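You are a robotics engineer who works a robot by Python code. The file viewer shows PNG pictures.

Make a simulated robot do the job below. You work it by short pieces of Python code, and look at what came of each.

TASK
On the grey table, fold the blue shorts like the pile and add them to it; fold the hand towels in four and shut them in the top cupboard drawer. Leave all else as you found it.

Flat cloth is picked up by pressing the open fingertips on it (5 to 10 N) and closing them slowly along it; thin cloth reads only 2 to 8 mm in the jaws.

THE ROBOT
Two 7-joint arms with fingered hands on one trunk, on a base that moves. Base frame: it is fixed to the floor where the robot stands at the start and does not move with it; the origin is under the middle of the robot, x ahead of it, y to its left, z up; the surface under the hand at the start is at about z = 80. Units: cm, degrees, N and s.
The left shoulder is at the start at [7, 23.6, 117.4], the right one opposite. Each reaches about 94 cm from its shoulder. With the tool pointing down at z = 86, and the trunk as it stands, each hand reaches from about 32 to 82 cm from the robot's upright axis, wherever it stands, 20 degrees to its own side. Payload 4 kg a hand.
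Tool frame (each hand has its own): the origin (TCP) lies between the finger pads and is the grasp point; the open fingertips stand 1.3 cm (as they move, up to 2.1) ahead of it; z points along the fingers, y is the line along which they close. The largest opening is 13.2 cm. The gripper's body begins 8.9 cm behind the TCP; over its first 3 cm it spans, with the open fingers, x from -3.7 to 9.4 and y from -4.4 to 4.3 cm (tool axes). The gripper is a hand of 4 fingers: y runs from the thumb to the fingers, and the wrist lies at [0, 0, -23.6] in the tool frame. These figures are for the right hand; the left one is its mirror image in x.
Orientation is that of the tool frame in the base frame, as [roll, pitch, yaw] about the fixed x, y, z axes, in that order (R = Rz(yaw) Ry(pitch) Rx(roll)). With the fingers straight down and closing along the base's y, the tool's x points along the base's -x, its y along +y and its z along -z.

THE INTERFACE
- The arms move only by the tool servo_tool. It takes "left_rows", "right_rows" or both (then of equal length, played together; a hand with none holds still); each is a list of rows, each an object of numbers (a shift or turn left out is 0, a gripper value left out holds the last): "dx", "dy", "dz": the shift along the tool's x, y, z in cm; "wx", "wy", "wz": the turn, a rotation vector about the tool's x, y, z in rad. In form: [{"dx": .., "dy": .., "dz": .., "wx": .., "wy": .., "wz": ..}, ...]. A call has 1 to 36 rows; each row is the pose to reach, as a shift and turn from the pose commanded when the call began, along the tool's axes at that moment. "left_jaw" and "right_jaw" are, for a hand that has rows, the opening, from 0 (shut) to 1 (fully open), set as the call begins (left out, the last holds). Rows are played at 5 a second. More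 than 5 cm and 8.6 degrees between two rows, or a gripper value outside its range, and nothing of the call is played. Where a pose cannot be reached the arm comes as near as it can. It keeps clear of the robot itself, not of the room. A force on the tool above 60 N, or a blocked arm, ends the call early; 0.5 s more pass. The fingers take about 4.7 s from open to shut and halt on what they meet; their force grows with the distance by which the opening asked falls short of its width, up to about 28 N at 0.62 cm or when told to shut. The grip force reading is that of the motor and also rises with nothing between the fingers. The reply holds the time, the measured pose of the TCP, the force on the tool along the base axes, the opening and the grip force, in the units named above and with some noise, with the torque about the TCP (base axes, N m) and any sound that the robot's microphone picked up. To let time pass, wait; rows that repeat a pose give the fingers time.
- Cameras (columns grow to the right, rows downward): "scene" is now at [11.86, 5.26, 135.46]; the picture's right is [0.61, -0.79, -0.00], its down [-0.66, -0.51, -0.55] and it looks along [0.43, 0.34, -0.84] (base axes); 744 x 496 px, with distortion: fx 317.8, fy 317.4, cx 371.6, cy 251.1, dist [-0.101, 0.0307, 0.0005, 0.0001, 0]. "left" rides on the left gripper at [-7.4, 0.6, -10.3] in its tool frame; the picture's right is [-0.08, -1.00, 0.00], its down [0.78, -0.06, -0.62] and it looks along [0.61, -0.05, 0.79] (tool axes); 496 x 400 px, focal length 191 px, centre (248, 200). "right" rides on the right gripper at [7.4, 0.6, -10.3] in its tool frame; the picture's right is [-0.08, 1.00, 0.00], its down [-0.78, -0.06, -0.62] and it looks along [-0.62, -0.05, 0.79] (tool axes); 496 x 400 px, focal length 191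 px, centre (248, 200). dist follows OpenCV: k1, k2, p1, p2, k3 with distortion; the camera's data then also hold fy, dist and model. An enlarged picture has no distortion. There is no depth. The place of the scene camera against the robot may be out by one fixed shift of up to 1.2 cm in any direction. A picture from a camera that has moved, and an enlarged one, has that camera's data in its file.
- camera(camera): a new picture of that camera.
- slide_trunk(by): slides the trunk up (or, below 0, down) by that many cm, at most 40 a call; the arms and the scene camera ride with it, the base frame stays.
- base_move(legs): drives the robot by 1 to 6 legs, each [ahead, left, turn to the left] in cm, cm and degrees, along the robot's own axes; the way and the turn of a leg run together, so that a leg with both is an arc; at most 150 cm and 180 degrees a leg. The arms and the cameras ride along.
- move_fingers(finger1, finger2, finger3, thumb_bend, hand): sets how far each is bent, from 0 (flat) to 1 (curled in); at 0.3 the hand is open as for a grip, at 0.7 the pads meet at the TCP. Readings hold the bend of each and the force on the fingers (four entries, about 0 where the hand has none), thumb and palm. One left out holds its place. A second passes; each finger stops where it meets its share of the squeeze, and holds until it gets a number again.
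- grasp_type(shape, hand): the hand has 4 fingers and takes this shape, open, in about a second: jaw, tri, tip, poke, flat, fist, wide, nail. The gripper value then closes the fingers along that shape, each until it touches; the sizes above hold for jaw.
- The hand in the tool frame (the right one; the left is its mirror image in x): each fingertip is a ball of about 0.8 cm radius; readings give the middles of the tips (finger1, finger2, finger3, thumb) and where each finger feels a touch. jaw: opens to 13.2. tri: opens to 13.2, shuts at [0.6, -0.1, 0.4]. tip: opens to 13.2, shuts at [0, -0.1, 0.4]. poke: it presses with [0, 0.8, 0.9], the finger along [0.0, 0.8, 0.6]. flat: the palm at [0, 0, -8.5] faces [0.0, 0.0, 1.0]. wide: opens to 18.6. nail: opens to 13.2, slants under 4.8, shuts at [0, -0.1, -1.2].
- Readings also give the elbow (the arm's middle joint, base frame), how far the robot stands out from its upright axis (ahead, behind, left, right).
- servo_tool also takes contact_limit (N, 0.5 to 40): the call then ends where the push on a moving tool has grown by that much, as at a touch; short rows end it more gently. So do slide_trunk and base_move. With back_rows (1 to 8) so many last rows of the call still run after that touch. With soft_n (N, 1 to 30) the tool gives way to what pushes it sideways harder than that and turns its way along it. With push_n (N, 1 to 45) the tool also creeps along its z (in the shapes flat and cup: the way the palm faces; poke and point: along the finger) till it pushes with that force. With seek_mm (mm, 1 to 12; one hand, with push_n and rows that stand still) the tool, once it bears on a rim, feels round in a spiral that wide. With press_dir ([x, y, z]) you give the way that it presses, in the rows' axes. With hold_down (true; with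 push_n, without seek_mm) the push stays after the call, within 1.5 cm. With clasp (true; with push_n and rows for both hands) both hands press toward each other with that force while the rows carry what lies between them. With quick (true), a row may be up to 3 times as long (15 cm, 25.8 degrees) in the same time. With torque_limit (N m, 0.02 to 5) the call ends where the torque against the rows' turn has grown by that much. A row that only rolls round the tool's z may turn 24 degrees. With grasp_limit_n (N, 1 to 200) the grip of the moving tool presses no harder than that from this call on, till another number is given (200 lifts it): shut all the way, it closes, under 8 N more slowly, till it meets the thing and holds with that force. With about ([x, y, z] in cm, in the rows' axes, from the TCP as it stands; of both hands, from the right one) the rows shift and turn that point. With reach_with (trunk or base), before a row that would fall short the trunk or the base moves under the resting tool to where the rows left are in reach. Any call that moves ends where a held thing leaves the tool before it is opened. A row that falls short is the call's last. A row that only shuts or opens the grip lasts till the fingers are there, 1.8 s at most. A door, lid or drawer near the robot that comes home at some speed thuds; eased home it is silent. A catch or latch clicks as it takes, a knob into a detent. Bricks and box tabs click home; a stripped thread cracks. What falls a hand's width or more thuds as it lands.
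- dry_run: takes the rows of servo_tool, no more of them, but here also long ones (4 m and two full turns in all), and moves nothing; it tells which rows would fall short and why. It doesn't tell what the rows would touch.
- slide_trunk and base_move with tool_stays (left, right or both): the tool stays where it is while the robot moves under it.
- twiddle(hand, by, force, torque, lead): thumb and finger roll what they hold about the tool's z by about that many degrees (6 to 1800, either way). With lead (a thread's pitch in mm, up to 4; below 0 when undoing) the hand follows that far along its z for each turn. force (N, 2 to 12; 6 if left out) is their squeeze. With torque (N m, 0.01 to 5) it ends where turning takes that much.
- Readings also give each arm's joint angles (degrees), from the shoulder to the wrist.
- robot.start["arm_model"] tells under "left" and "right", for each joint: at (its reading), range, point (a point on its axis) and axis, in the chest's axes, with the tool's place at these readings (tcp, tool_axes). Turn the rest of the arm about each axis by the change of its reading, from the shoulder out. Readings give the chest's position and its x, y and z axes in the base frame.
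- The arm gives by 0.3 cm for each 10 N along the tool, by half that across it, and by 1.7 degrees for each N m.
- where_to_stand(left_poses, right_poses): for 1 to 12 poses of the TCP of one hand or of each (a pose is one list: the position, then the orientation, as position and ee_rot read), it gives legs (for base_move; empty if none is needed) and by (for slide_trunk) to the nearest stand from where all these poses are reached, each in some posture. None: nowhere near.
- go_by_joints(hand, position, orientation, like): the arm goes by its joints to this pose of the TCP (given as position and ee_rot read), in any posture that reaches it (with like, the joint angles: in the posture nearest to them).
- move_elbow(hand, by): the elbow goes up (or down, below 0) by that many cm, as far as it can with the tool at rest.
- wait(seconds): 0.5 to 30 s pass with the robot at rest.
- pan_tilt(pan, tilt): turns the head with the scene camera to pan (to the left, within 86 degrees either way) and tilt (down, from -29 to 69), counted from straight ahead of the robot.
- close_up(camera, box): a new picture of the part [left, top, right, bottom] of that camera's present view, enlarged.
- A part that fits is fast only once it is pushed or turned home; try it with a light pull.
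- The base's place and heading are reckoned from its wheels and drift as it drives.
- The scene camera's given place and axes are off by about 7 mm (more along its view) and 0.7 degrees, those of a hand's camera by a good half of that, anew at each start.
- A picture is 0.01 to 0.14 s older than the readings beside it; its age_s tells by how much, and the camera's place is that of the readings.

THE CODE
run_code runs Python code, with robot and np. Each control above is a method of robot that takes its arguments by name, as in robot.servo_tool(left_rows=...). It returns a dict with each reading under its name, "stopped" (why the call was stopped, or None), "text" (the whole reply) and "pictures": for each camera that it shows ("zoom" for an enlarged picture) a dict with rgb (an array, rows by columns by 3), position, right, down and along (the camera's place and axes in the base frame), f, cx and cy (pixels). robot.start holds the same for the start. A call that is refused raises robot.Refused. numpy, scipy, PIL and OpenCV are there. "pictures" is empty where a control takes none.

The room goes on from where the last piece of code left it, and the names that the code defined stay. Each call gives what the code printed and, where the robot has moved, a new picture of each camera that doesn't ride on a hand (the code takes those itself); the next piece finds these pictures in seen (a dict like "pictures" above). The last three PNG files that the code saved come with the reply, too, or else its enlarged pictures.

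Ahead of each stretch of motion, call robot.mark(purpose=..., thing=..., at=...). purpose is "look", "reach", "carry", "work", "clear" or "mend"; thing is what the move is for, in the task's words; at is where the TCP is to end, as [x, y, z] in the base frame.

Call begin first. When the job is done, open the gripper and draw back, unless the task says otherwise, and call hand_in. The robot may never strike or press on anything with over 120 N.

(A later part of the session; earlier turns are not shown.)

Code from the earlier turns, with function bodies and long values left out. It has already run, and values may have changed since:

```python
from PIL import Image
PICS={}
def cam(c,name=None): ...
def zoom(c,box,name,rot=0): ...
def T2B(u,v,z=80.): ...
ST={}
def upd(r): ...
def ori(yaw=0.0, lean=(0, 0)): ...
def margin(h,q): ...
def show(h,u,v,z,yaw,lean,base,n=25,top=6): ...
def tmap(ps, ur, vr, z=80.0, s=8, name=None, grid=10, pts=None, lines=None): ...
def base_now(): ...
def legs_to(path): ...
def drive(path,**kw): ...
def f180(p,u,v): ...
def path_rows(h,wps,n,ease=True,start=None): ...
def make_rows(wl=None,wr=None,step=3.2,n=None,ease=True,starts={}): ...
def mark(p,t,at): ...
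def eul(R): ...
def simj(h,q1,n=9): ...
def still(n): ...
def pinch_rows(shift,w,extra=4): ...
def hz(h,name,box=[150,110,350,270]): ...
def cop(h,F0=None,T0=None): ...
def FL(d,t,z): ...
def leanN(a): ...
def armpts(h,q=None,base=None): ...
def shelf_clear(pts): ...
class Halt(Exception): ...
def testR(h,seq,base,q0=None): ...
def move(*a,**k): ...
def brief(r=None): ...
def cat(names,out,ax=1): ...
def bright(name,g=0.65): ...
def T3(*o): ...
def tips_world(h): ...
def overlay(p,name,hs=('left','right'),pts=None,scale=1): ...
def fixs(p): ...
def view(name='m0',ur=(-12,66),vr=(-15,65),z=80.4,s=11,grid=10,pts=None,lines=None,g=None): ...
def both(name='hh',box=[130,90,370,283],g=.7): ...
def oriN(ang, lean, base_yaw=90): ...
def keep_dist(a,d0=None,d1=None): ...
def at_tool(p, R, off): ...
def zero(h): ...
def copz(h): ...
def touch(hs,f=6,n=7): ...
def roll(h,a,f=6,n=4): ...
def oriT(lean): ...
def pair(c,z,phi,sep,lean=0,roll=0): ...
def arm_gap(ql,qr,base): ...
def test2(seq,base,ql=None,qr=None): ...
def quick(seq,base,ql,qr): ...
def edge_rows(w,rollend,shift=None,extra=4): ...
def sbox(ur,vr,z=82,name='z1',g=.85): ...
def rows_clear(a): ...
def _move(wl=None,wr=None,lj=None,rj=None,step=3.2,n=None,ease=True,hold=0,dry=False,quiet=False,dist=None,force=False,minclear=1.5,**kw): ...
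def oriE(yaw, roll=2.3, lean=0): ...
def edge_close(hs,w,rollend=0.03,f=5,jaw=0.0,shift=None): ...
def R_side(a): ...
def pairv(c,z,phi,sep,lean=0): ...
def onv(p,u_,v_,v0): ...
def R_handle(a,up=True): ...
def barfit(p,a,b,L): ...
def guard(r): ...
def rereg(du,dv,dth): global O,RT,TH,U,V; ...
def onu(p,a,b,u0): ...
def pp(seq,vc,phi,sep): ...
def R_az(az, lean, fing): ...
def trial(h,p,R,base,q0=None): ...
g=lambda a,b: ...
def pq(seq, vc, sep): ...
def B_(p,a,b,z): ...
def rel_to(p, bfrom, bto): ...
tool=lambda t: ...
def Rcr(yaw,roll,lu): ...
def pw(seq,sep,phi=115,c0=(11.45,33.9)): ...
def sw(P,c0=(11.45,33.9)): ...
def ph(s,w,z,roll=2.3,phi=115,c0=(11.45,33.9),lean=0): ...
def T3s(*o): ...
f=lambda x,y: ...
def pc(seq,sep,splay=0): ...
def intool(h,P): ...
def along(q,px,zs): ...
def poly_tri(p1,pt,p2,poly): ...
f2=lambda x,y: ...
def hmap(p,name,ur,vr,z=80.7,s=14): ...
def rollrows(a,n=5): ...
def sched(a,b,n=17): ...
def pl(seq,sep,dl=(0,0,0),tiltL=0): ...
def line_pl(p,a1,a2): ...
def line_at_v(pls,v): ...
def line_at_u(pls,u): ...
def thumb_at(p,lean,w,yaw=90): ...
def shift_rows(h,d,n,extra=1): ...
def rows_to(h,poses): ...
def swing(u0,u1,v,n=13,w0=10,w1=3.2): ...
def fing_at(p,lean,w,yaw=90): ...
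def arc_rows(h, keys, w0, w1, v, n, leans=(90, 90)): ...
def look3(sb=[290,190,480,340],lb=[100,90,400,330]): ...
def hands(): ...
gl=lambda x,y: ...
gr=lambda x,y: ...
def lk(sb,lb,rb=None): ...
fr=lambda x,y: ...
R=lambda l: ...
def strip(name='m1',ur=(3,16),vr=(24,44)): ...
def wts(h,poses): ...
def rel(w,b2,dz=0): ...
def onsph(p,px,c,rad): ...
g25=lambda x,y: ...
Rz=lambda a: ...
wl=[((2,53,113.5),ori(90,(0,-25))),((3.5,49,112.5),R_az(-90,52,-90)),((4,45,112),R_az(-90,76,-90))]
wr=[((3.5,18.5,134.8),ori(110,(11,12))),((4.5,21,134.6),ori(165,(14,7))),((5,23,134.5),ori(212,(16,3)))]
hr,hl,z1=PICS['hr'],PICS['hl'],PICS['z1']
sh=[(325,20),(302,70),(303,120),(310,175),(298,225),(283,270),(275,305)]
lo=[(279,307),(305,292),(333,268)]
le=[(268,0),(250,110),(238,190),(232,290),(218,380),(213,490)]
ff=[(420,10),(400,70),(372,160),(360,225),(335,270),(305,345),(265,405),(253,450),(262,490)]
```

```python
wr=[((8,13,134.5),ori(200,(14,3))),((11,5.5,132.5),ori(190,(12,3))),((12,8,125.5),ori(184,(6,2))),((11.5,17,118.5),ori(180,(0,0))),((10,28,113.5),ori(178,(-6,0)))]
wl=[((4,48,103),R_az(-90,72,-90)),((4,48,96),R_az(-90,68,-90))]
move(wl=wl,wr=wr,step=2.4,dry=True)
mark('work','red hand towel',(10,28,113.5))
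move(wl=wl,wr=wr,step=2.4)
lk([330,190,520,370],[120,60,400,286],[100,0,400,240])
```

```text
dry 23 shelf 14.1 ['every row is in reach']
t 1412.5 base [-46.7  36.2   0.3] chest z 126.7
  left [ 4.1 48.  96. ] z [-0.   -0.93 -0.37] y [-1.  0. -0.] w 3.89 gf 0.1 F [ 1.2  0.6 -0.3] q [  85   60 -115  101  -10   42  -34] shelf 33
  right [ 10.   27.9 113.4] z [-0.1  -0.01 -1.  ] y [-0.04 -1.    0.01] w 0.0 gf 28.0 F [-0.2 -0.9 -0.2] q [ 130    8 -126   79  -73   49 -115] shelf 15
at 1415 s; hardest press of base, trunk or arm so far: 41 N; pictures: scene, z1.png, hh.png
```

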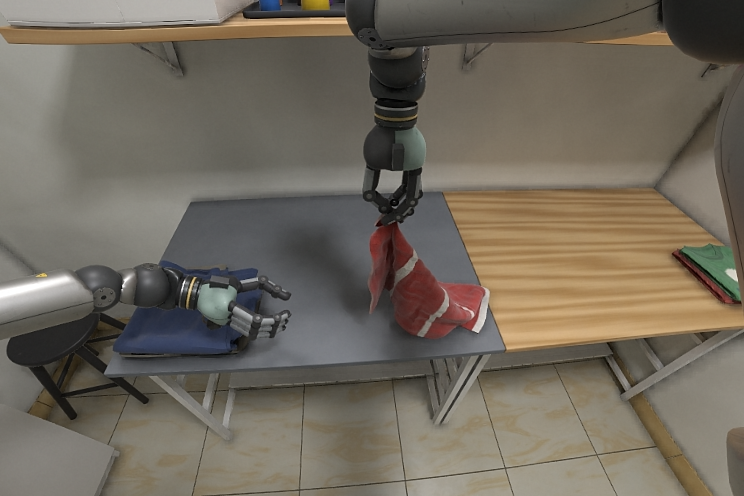

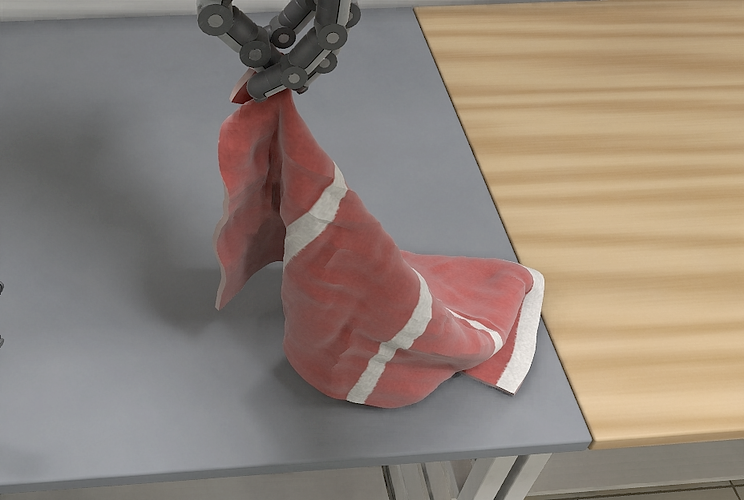

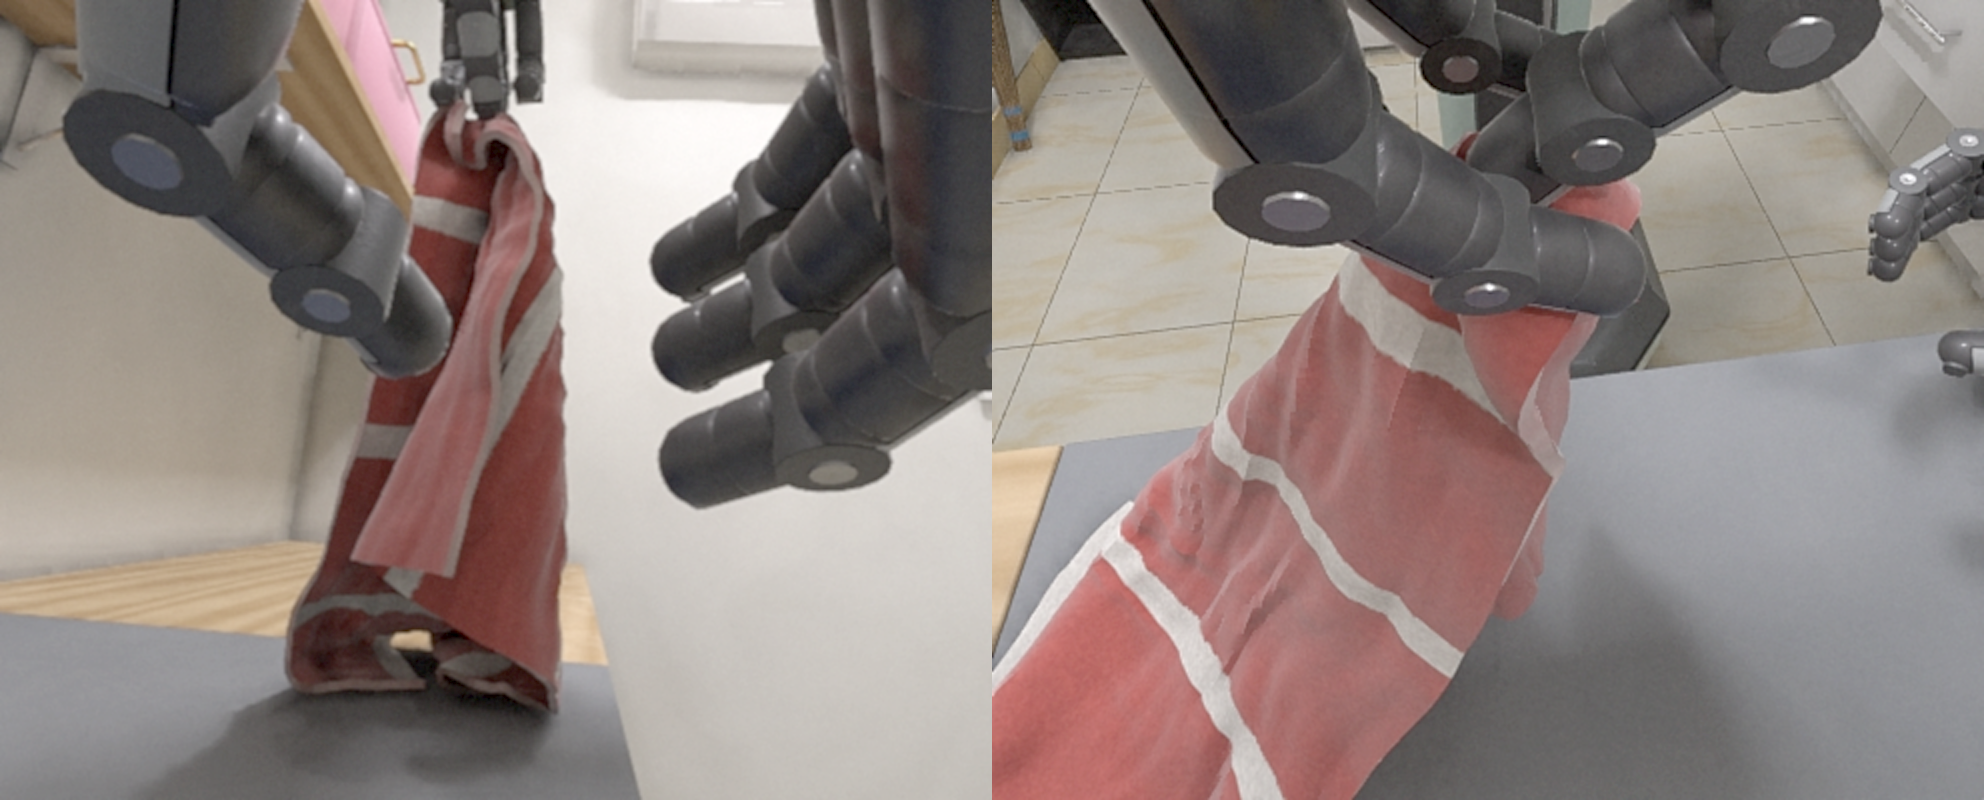

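```python
hr,hl,z1=PICS['hr'],PICS['hl'],PICS['z1']
sh=[(222,130),(220,160),(226,200),(218,240),(222,275),(218,308)]
for q in [(450,573),(462,520),(480,460),(495,380),(505,290)]: print('S',q,poly_tri(hl,gl(*q),z1,sh))
lo=[(219,308),(238,290),(255,272),(275,261),(284,262)]
for q in [(420,570),(385,565),(352,557)]: print('B',q,poly_tri(hl,gl(*q),z1,lo))
ff=[(280,130),(283,220),(283,300),(286,355),(310,385),(350,402)]
for q in [(562,300),(566,450),(562,600),(555,705)]: print('front',q,poly_tri(hl,gl(*q),z1,ff))
```

```text
S (450, 573) (array([ 7.9, 31.1, 89.9]), 0.31, array([218., 308.]))
S (462, 520) (array([ 7.3, 31.1, 91.8]), 0.02, array([218., 304.]))
S (480, 460) (array([ 6.8, 31.1, 94.3]), 0.02, array([220., 290.]))
S (495, 380) (array([ 6.5, 31.1, 97.7]), 0.01, array([221., 265.]))
S (505, 290) (array([  6.4,  31.1, 101.8]), 0.01, array([220., 228.]))
B (420, 570) (array([ 9. , 30.4, 89.7]), 0.0, array([225., 302.]))
B (385, 565) (array([10.9, 28.6, 89.6]), 0.0, array([245., 282.]))
B (352, 557) (array([13.1, 25.8, 89.5]), 0.09, array([275., 261.]))
front (562, 300) (array([  3.8,  27.2, 102.6]), 0.04, array([283., 247.]))
front (566, 450) (array([ 3.2, 26.8, 95.2]), 0.01, array([284., 318.]))
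front (562, 600) (array([ 3. , 25.2, 88.3]), 0.01, array([299., 371.]))
front (555, 705) (array([ 3. , 20.5, 82.7]), 0.07, array([350., 402.]))
at 1415 s; hardest press of base, trunk or arm so far: 41 N; pictures: none, as the robot has not moved
```

```python
wl=[((2.8,40,94.8),R_az(-70,75,-90)),((5.9,33.6,94.3),R_az(-61,78,-90)),((8.1,29.3,93.8),R_az(-58,78,-90))]
mark('reach','red hand towel',(8.1,29.3,93.8))
move(wl=wl,step=1.8,lj=0.27)
lk([330,240,450,340],[150,100,340,253],[100,0,400,240])
```

```text
t 1419.7 base [-46.8  36.2   0.3] chest z 126.6
  left [ 8.1 29.2 93.7] z [ 0.52 -0.83 -0.21] y [-0.85 -0.53 -0.  ] w 3.5 gf 0.0 F [ 0.7  1.  -0.6] q [  63   40 -107  108   21  -11  -29] shelf 41
  right [ 10.1  27.9 113.5] z [-0.1  -0.   -0.99] y [-0.04 -1.    0.01] w 0.0 gf 28.1 F [-0.4 -0.8 -0.1] q [ 130    8 -127   78  -74   50 -116] shelf 14
at 1421 s; hardest press of base, trunk or arm so far: 41 N; pictures: scene, z1.png, hh.png
```

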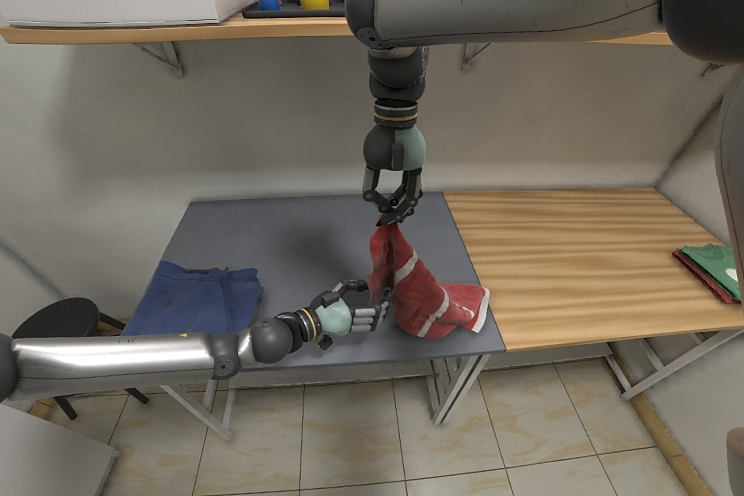

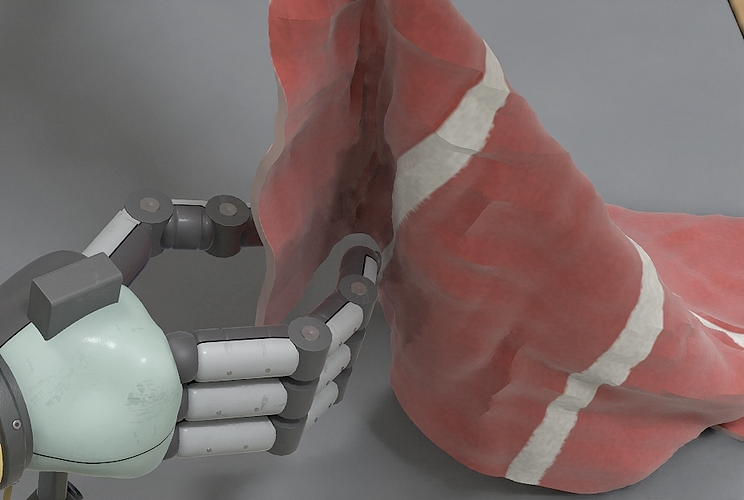

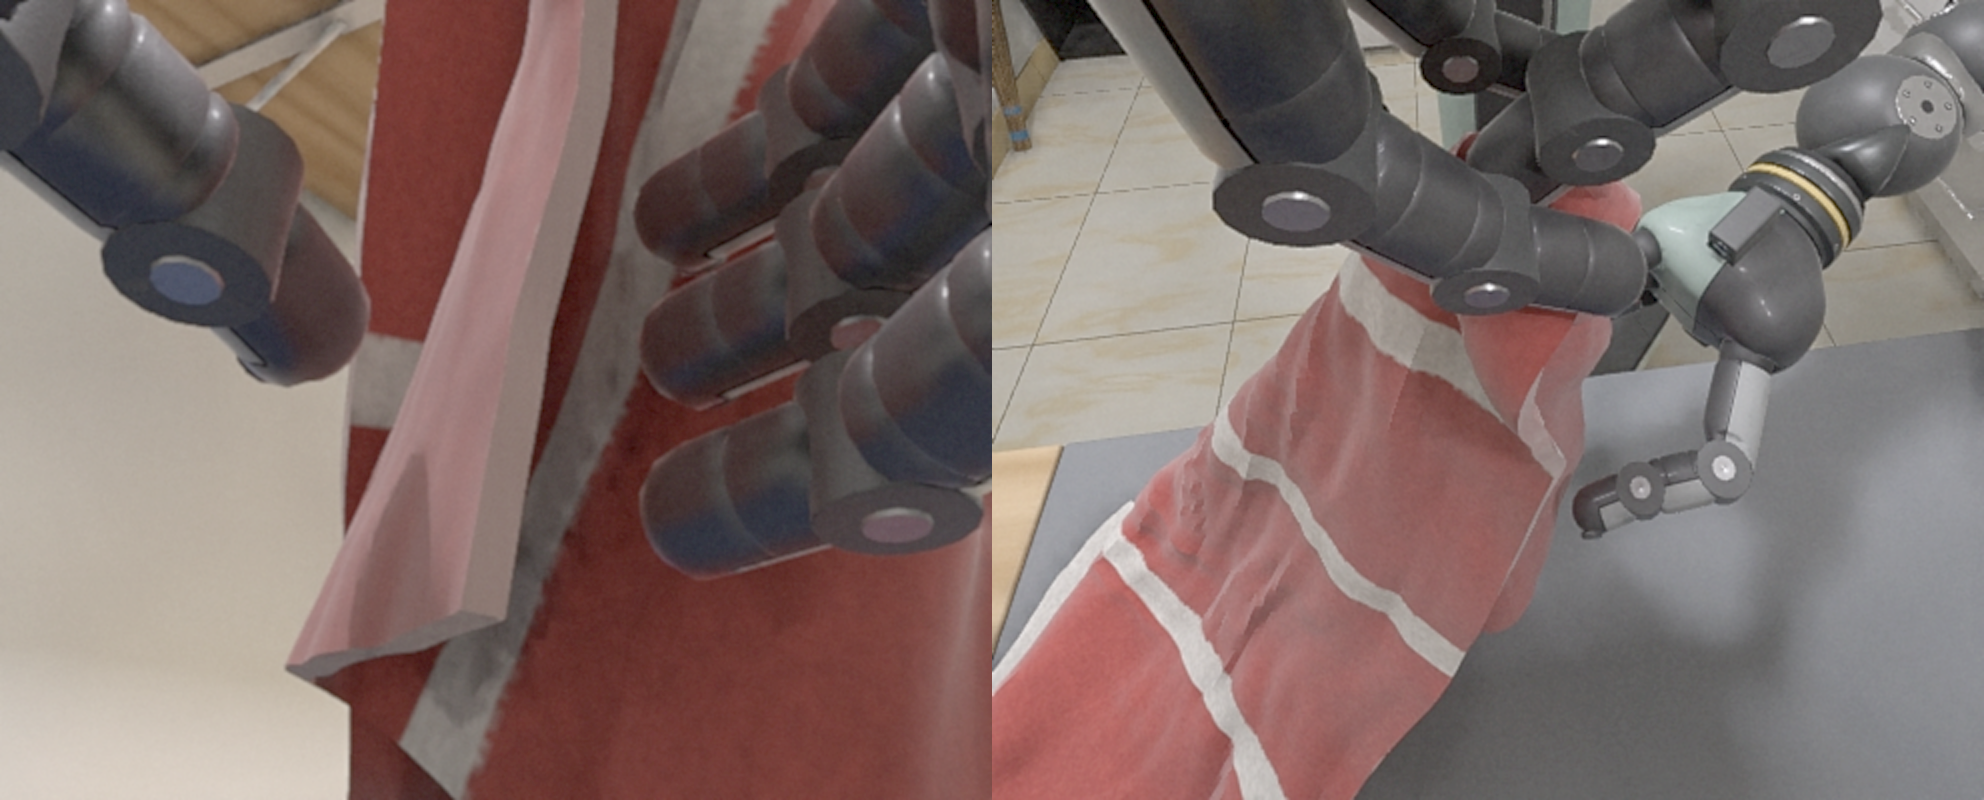

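```python
hr,hl,z1=PICS['hr'],PICS['hl'],PICS['z1']
sh=[(275,150),(254,200),(270,255),(258,325),(255,340)]
for q in [(482,615),(530,330),(575,150)]:
    b=poly_tri(hl,gl(*q),z1,sh); print(q,b,intool('left',T2B(*b[0])))
r=guard(upd(robot.servo_tool(left_rows=still(9),left_jaw=0.0))); brief(r); print(ST['left_fingertips'])
lk([330,240,450,340],[150,100,340,253],[100,0,400,240])
```

```text
(482, 615) (array([ 6.5, 31.6, 89.8]), 0.35, array([255., 340.])) [-4.4  0.1 -2. ]
(530, 330) (array([ 5.7, 31.8, 92. ]), 0.0, array([256., 332.])) [-2.4  0.6 -3. ]
(575, 150) (array([ 5.3, 31.7, 93.8]), 0.01, array([260., 313.])) [-0.7  1.  -3.5]
t 1425.1 base [-46.7  36.2   0.3] chest z 126.6
  left [ 8.  29.2 93.8] z [ 0.52 -0.83 -0.21] y [-0.85 -0.53 -0.  ] w 0.0 gf 28.6 F [0.4 0.9 0.8] q [  63   40 -107  108   21  -11  -29] shelf 41
  right [ 10.1  27.9 113.4] z [-0.1  -0.   -0.99] y [-0.04 -1.    0.01] w 0.0 gf 28.1 F [-0.3 -0.5 -1.3] q [ 130    8 -127   78  -74   50 -116] shelf 14
[[-2.31, -1.14, -0.14], [0.03, 1.2, 0.81], [2.34, -0.66, 0.12], [-0.01, -0.39, 0.29]]
at 1425 s; hardest press of base, trunk or arm so far: 41 N; pictures: scene, z1.png, hh.png
```

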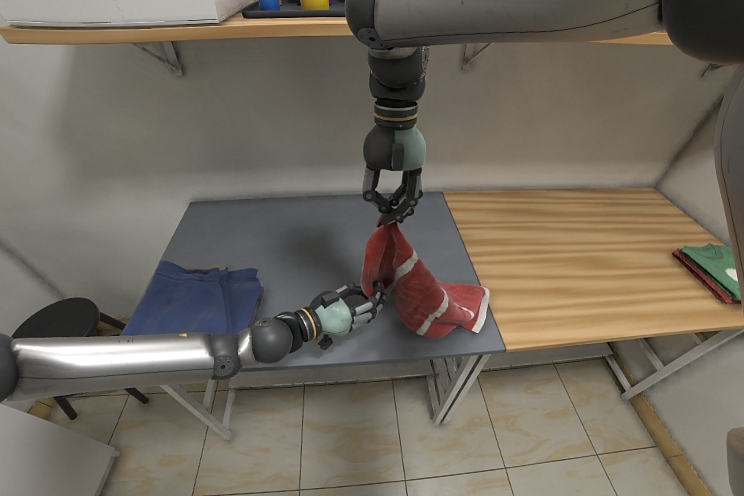

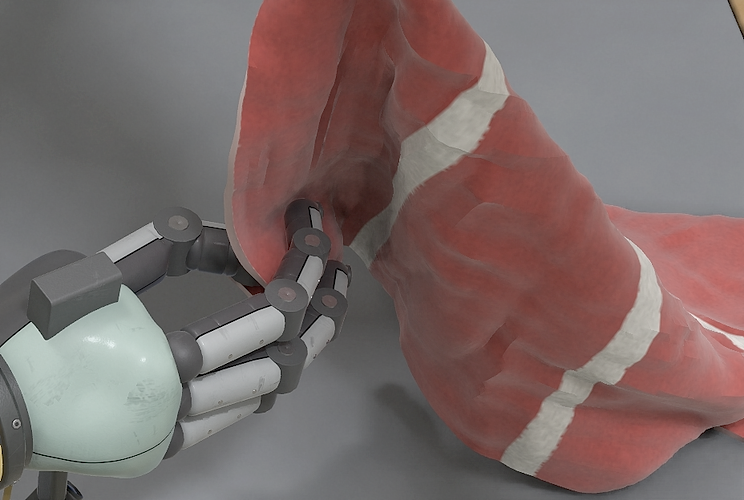

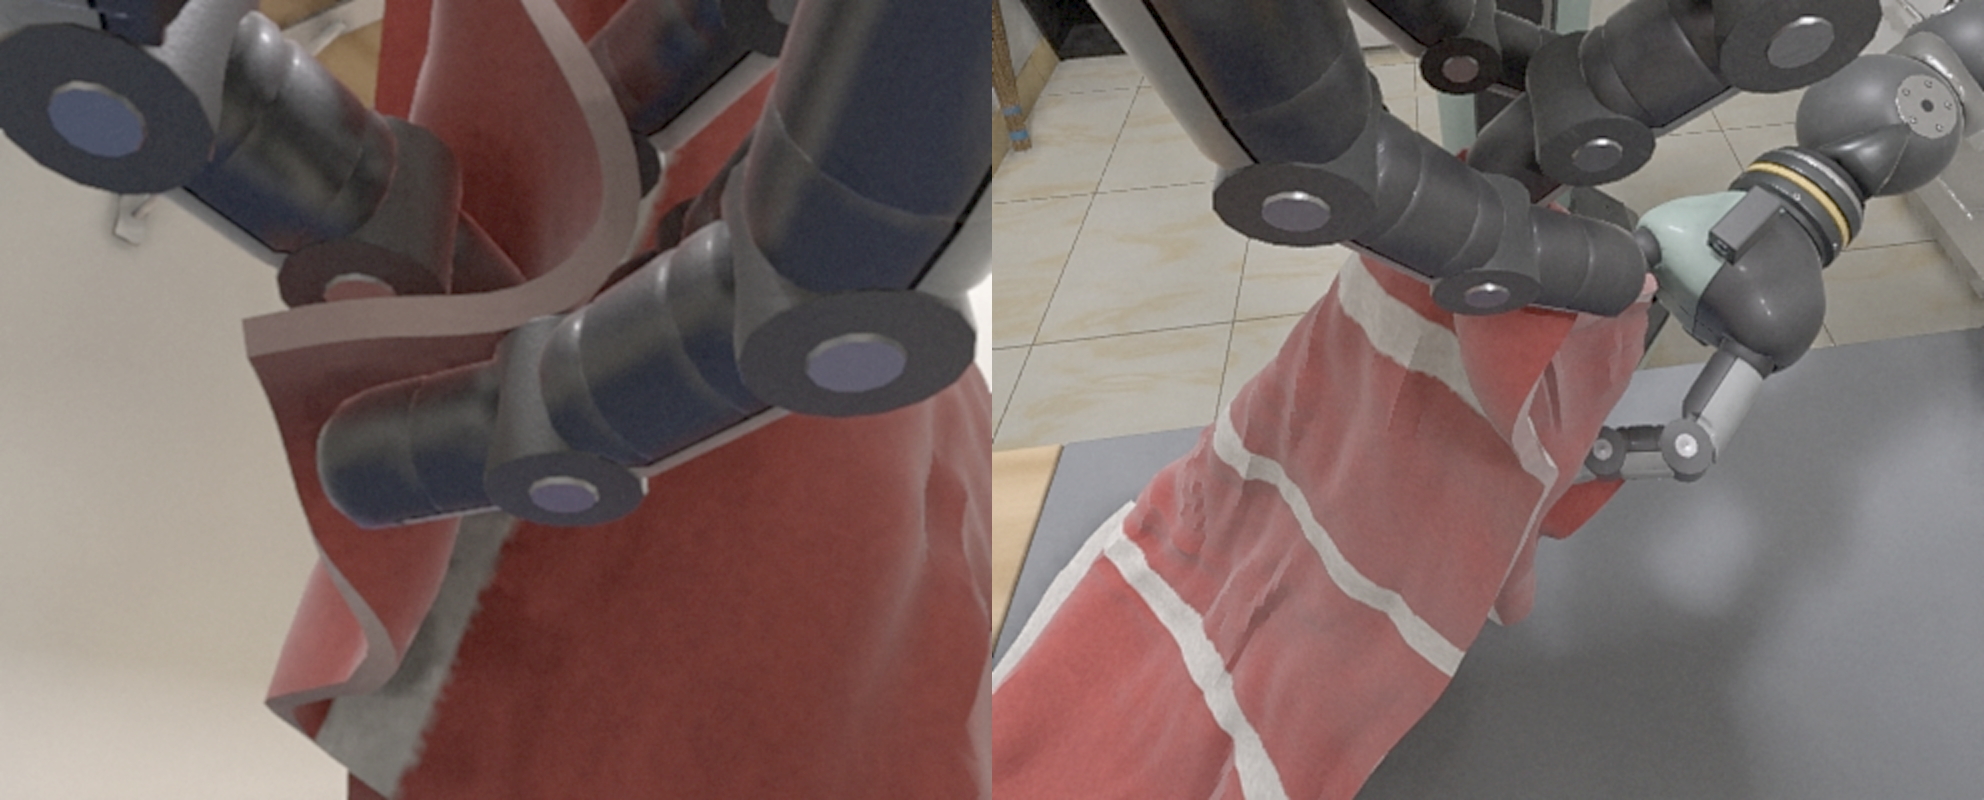

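```python
wl=[((6,37,101),R_az(-66,60,-90)),((5,43,113),ori(102,(25,-28))),((5.5,45,124),ori(94,(36,-8))),((6,45.2,130),ori(90,(50,0)))]
wr=[((9,27,116),ori(150,(2,4))),((7.5,27,121),ori(120,(15,5))),((6.5,27,126),ori(98,(34,2))),((6,26.8,130.5),ori(90,(50,0)))]
move(wl=wl,wr=wr,step=3,dry=True)
mark('work','red hand towel',(6,36,130))
move(wl=wl,wr=wr,step=3)
r=upd(robot.pan_tilt(pan=0,tilt=52))
print(ST['left_fingertips'],ST['right_fingertips'])
hands()
q=fixs(zoom('scene',[250,20,490,190],'z1')); PICS['z1']=q; bright('z1',.7)
```

```text
dry 22 shelf 14.3 ['every row is in reach']
t 1430.7 base [-46.8  36.2   0.3] chest z 126.6
  left [  5.9  45.  130.1] z [ 0.76  0.01 -0.64] y [-0.64  0.   -0.76] w 0.0 gf 28.2 F [-0.8  0.3 -0.3] q [ 154   25 -108  125  -73    3    8] shelf 22
  right [  5.9  26.8 130.5] z [ 0.77  0.   -0.64] y [-0.64 -0.   -0.77] w 0.0 gf 28.3 F [-0.5 -0.2  0.2] q [ 155   27 -109  126  -72    4    7] shelf 22
[[-2.24, -1.18, -0.2], [0.03, 1.41, 0.91], [2.33, -1.0, -0.14], [0.05, 0.03, 0.23]] [[2.35, -1.29, -0.21], [0.04, 1.58, 0.89], [-2.3, -1.07, -0.17], [0.02, 0.09, 0.0]]
at 1434 s; hardest press of base, trunk or arm so far: 41 N; pictures: scene, hh.png, z1.png
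```

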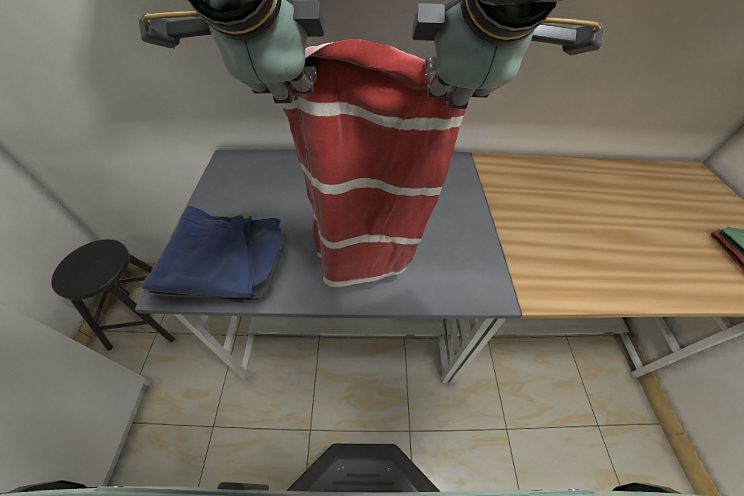

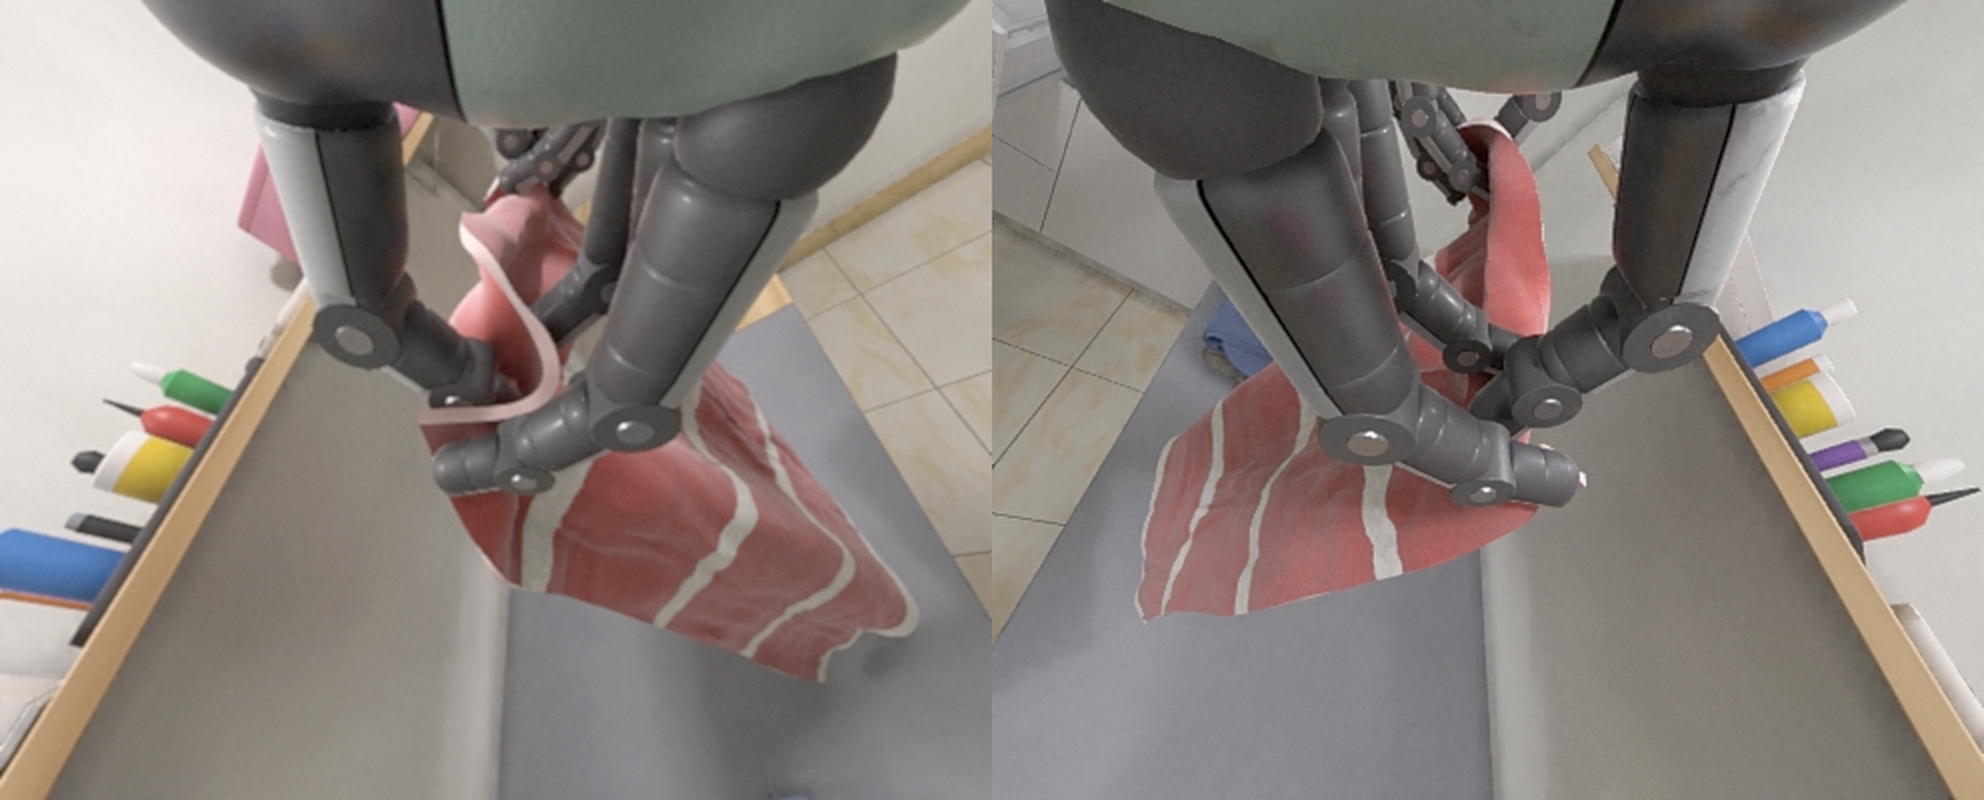

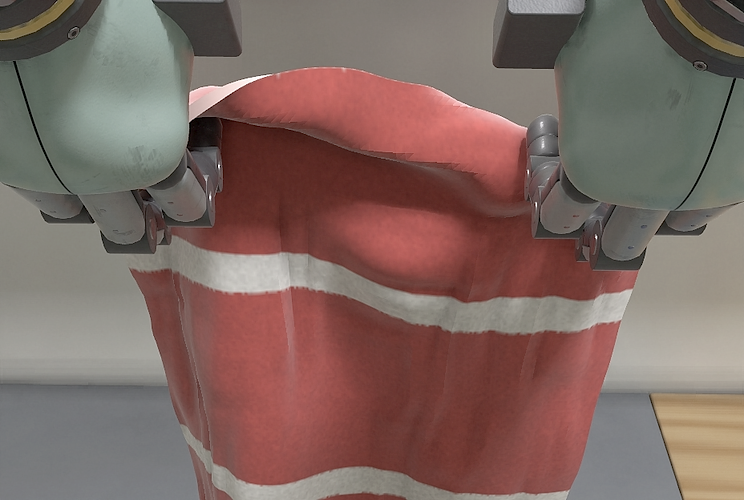

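```python
ps=fixs(cam('scene')); cl,cr,z1=PICS['cl'],PICS['cr'],PICS['z1']
print('L1',T3((z1,130,258),(cl,*f2(535,591))),'L2',T3((z1,180,432),(cl,*f2(660,626))))
print('R1',T3((z1,628,305),(cr,*fr(1388,577))),'R2',T3((ps,441,191),(cr,*fr(1241,613))),'R4',T3((ps,404,272),(cr,*fr(1143,622))))
a=hz('right','hr',[170,120,290,217]); Image.fromarray(a).resize((1240,1000),Image.LANCZOS).save('hr.png'); bright('hr',.6)
b=hz('left','hl',[190,250,290,330]); Image.fromarray(b).resize((992,800),Image.LANCZOS).save('hl.png'); bright('hl',.7)
```

```text
L1 (array([ 11.7,  48.3, 122.6]), array([0.3, 0.3])) L2 (array([ 12.5,  48. , 110.9]), array([0.4, 0.4]))
R1 (array([  7.5,  23.1, 123.2]), array([0.6, 0.6])) R2 (array([  7.5,  23.9, 110.3]), array([0.5, 0.5])) R4 (array([ 9.2, 27.5, 83.5]), array([0.3, 0.3]))
at 1434 s; hardest press of base, trunk or arm so far: 41 N; pictures: hr.png, hl.png
```

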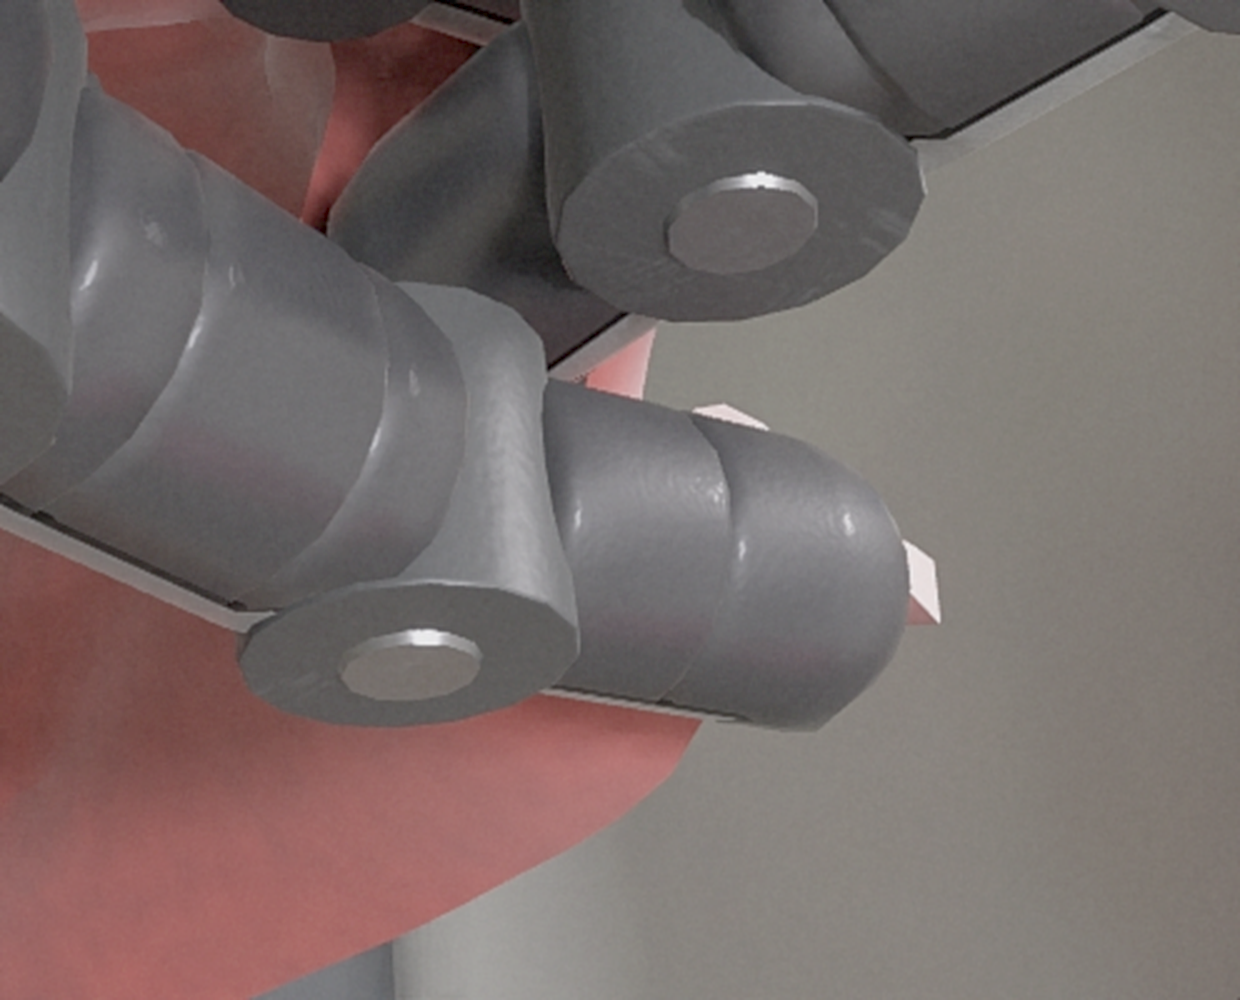

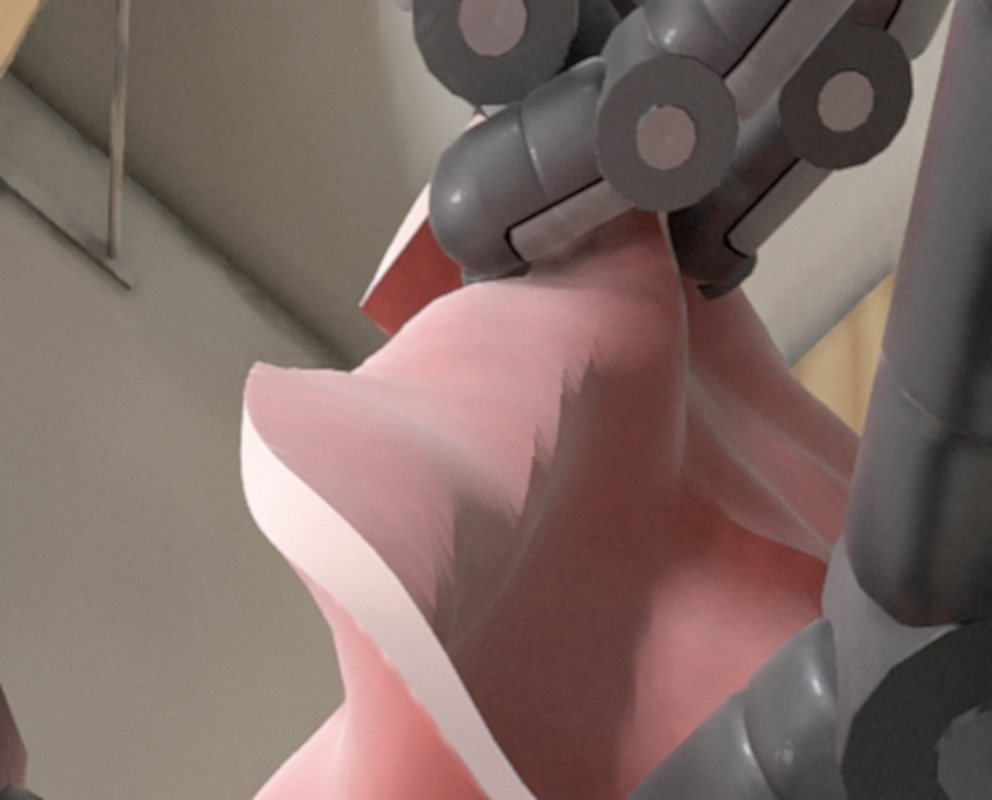

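```python
a=pq([(-1,130.5,47,0,0),(-7,129.5,41,0,0),(-8.5,124,31,0,0)],36.0,19.7)
move(**a,step=2.6)
print(ST['left_fingertips'],ST['right_fingertips'])
hands()
```

```text
t 1436.6 base [-46.7  36.2   0.3] chest z 126.7
  left [ -8.6  45.8 124. ] z [ 0.52 -0.   -0.85] y [-0.85  0.01 -0.52] w 0.0 gf 27.9 F [-0.7 -3.  -1. ] q [158  30 -98 140 -72  28  23] shelf 37
  right [ -8.6  26.3 124. ] z [ 0.52  0.   -0.85] y [-0.85  0.   -0.52] w 0.0 gf 28.7 F [-0.2  2.7  1. ] q [158  31 -98 141 -72  28  22] shelf 37
[[-2.24, -1.18, -0.2], [0.03, 1.41, 0.91], [2.31, -0.88, 0.01], [0.05, 0.03, 0.23]] [[2.35, -1.29, -0.21], [-0.04, 1.56, 0.9], [-2.3, -1.07, -0.17], [-0.04, 0.05, -0.1]]
at 1438 s; hardest press of base, trunk or arm so far: 41 N; pictures: scene, hh.png
```

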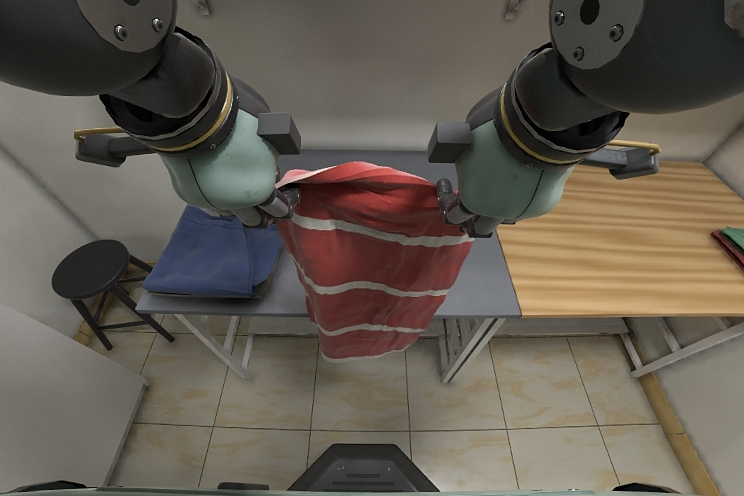

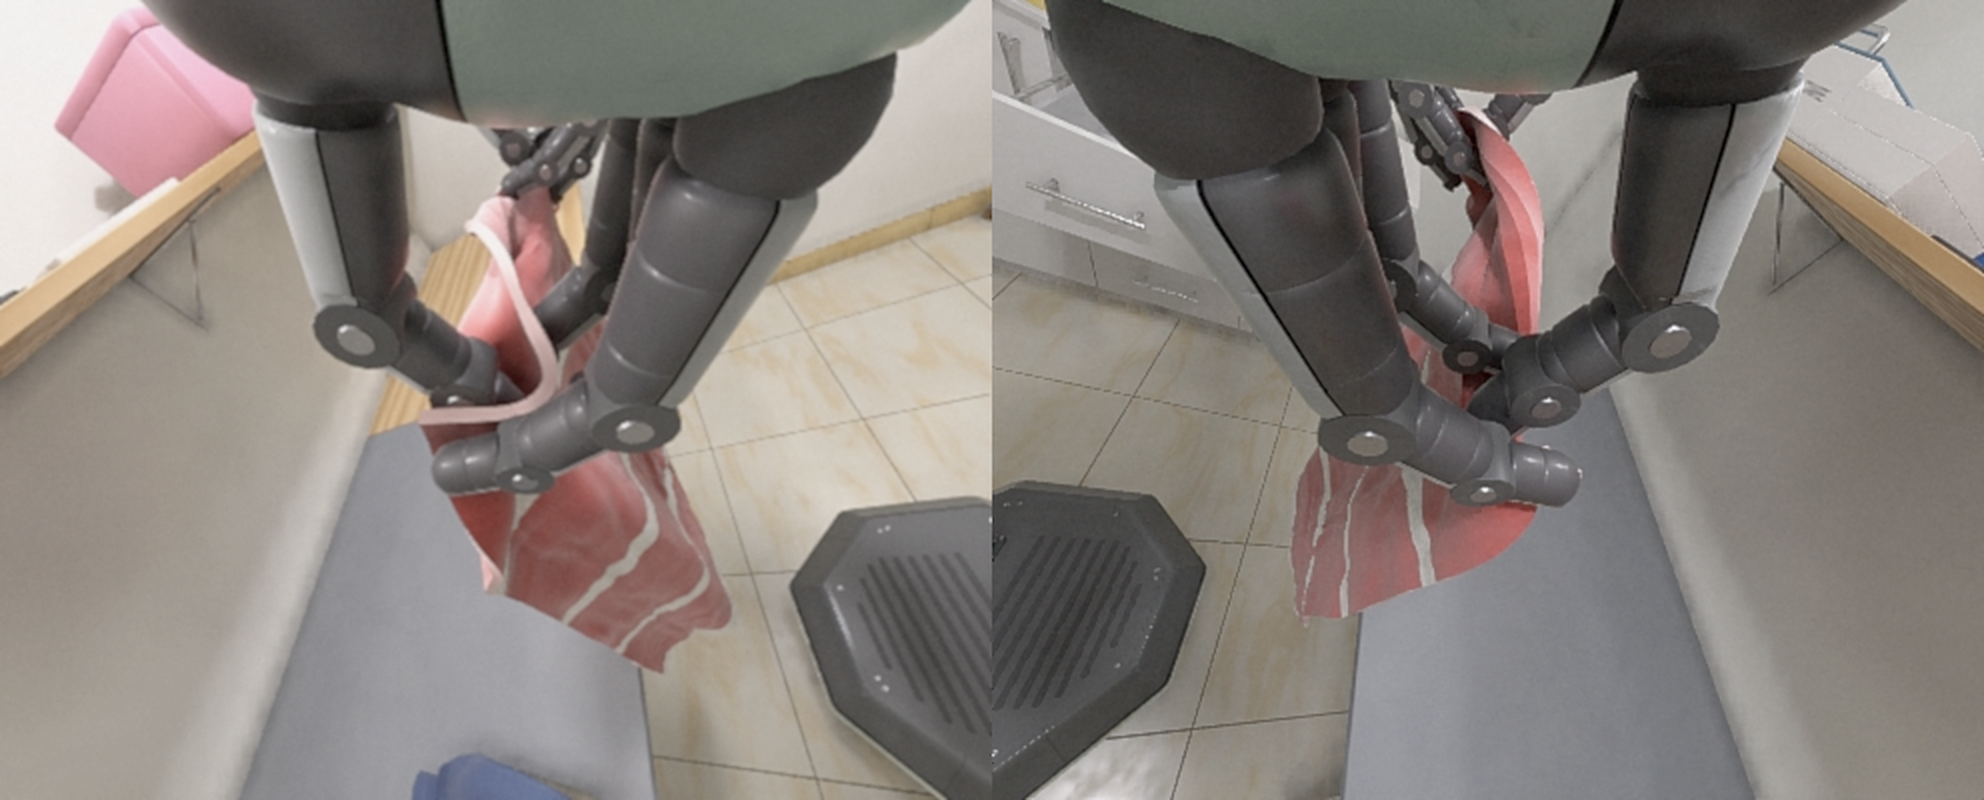

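```python
S=[(-7.5,115,24,0,0),(3.5,111.5,31,0,0),(15.3,110.3,42,0,0),(26,111.3,46,0,0),(32.1,101.3,38,0,0)]
a=pq(S,35.0,19.35)
mark('work','red hand towel',(32,35,101.3))
move(**a,step=2.8)
view('m0',ur=(-5,45),vr=(10,62),s=16,grid=5,g=.7)
hands()
```

```text
t 1444.2 base [-46.7  36.2   0.3] chest z 126.5
  left [ 32.1  44.7 101. ] z [ 0.61  0.   -0.79] y [-0.79 -0.   -0.61] w 0.0 gf 27.6 F [-0.8 -4.2 -0.8] q [ 107   10 -123   70  -49   -8  -27] shelf 13
  right [ 32.   25.5 101.1] z [ 0.61 -0.   -0.79] y [-0.79 -0.   -0.61] w 0.0 gf 28.1 F [-0.3  3.7  1.2] q [ 108   14 -124   73  -48   -8  -29] shelf 13
at 1445 s; hardest press of base, trunk or arm so far: 41 N; pictures: scene, m0.png, hh.png
```

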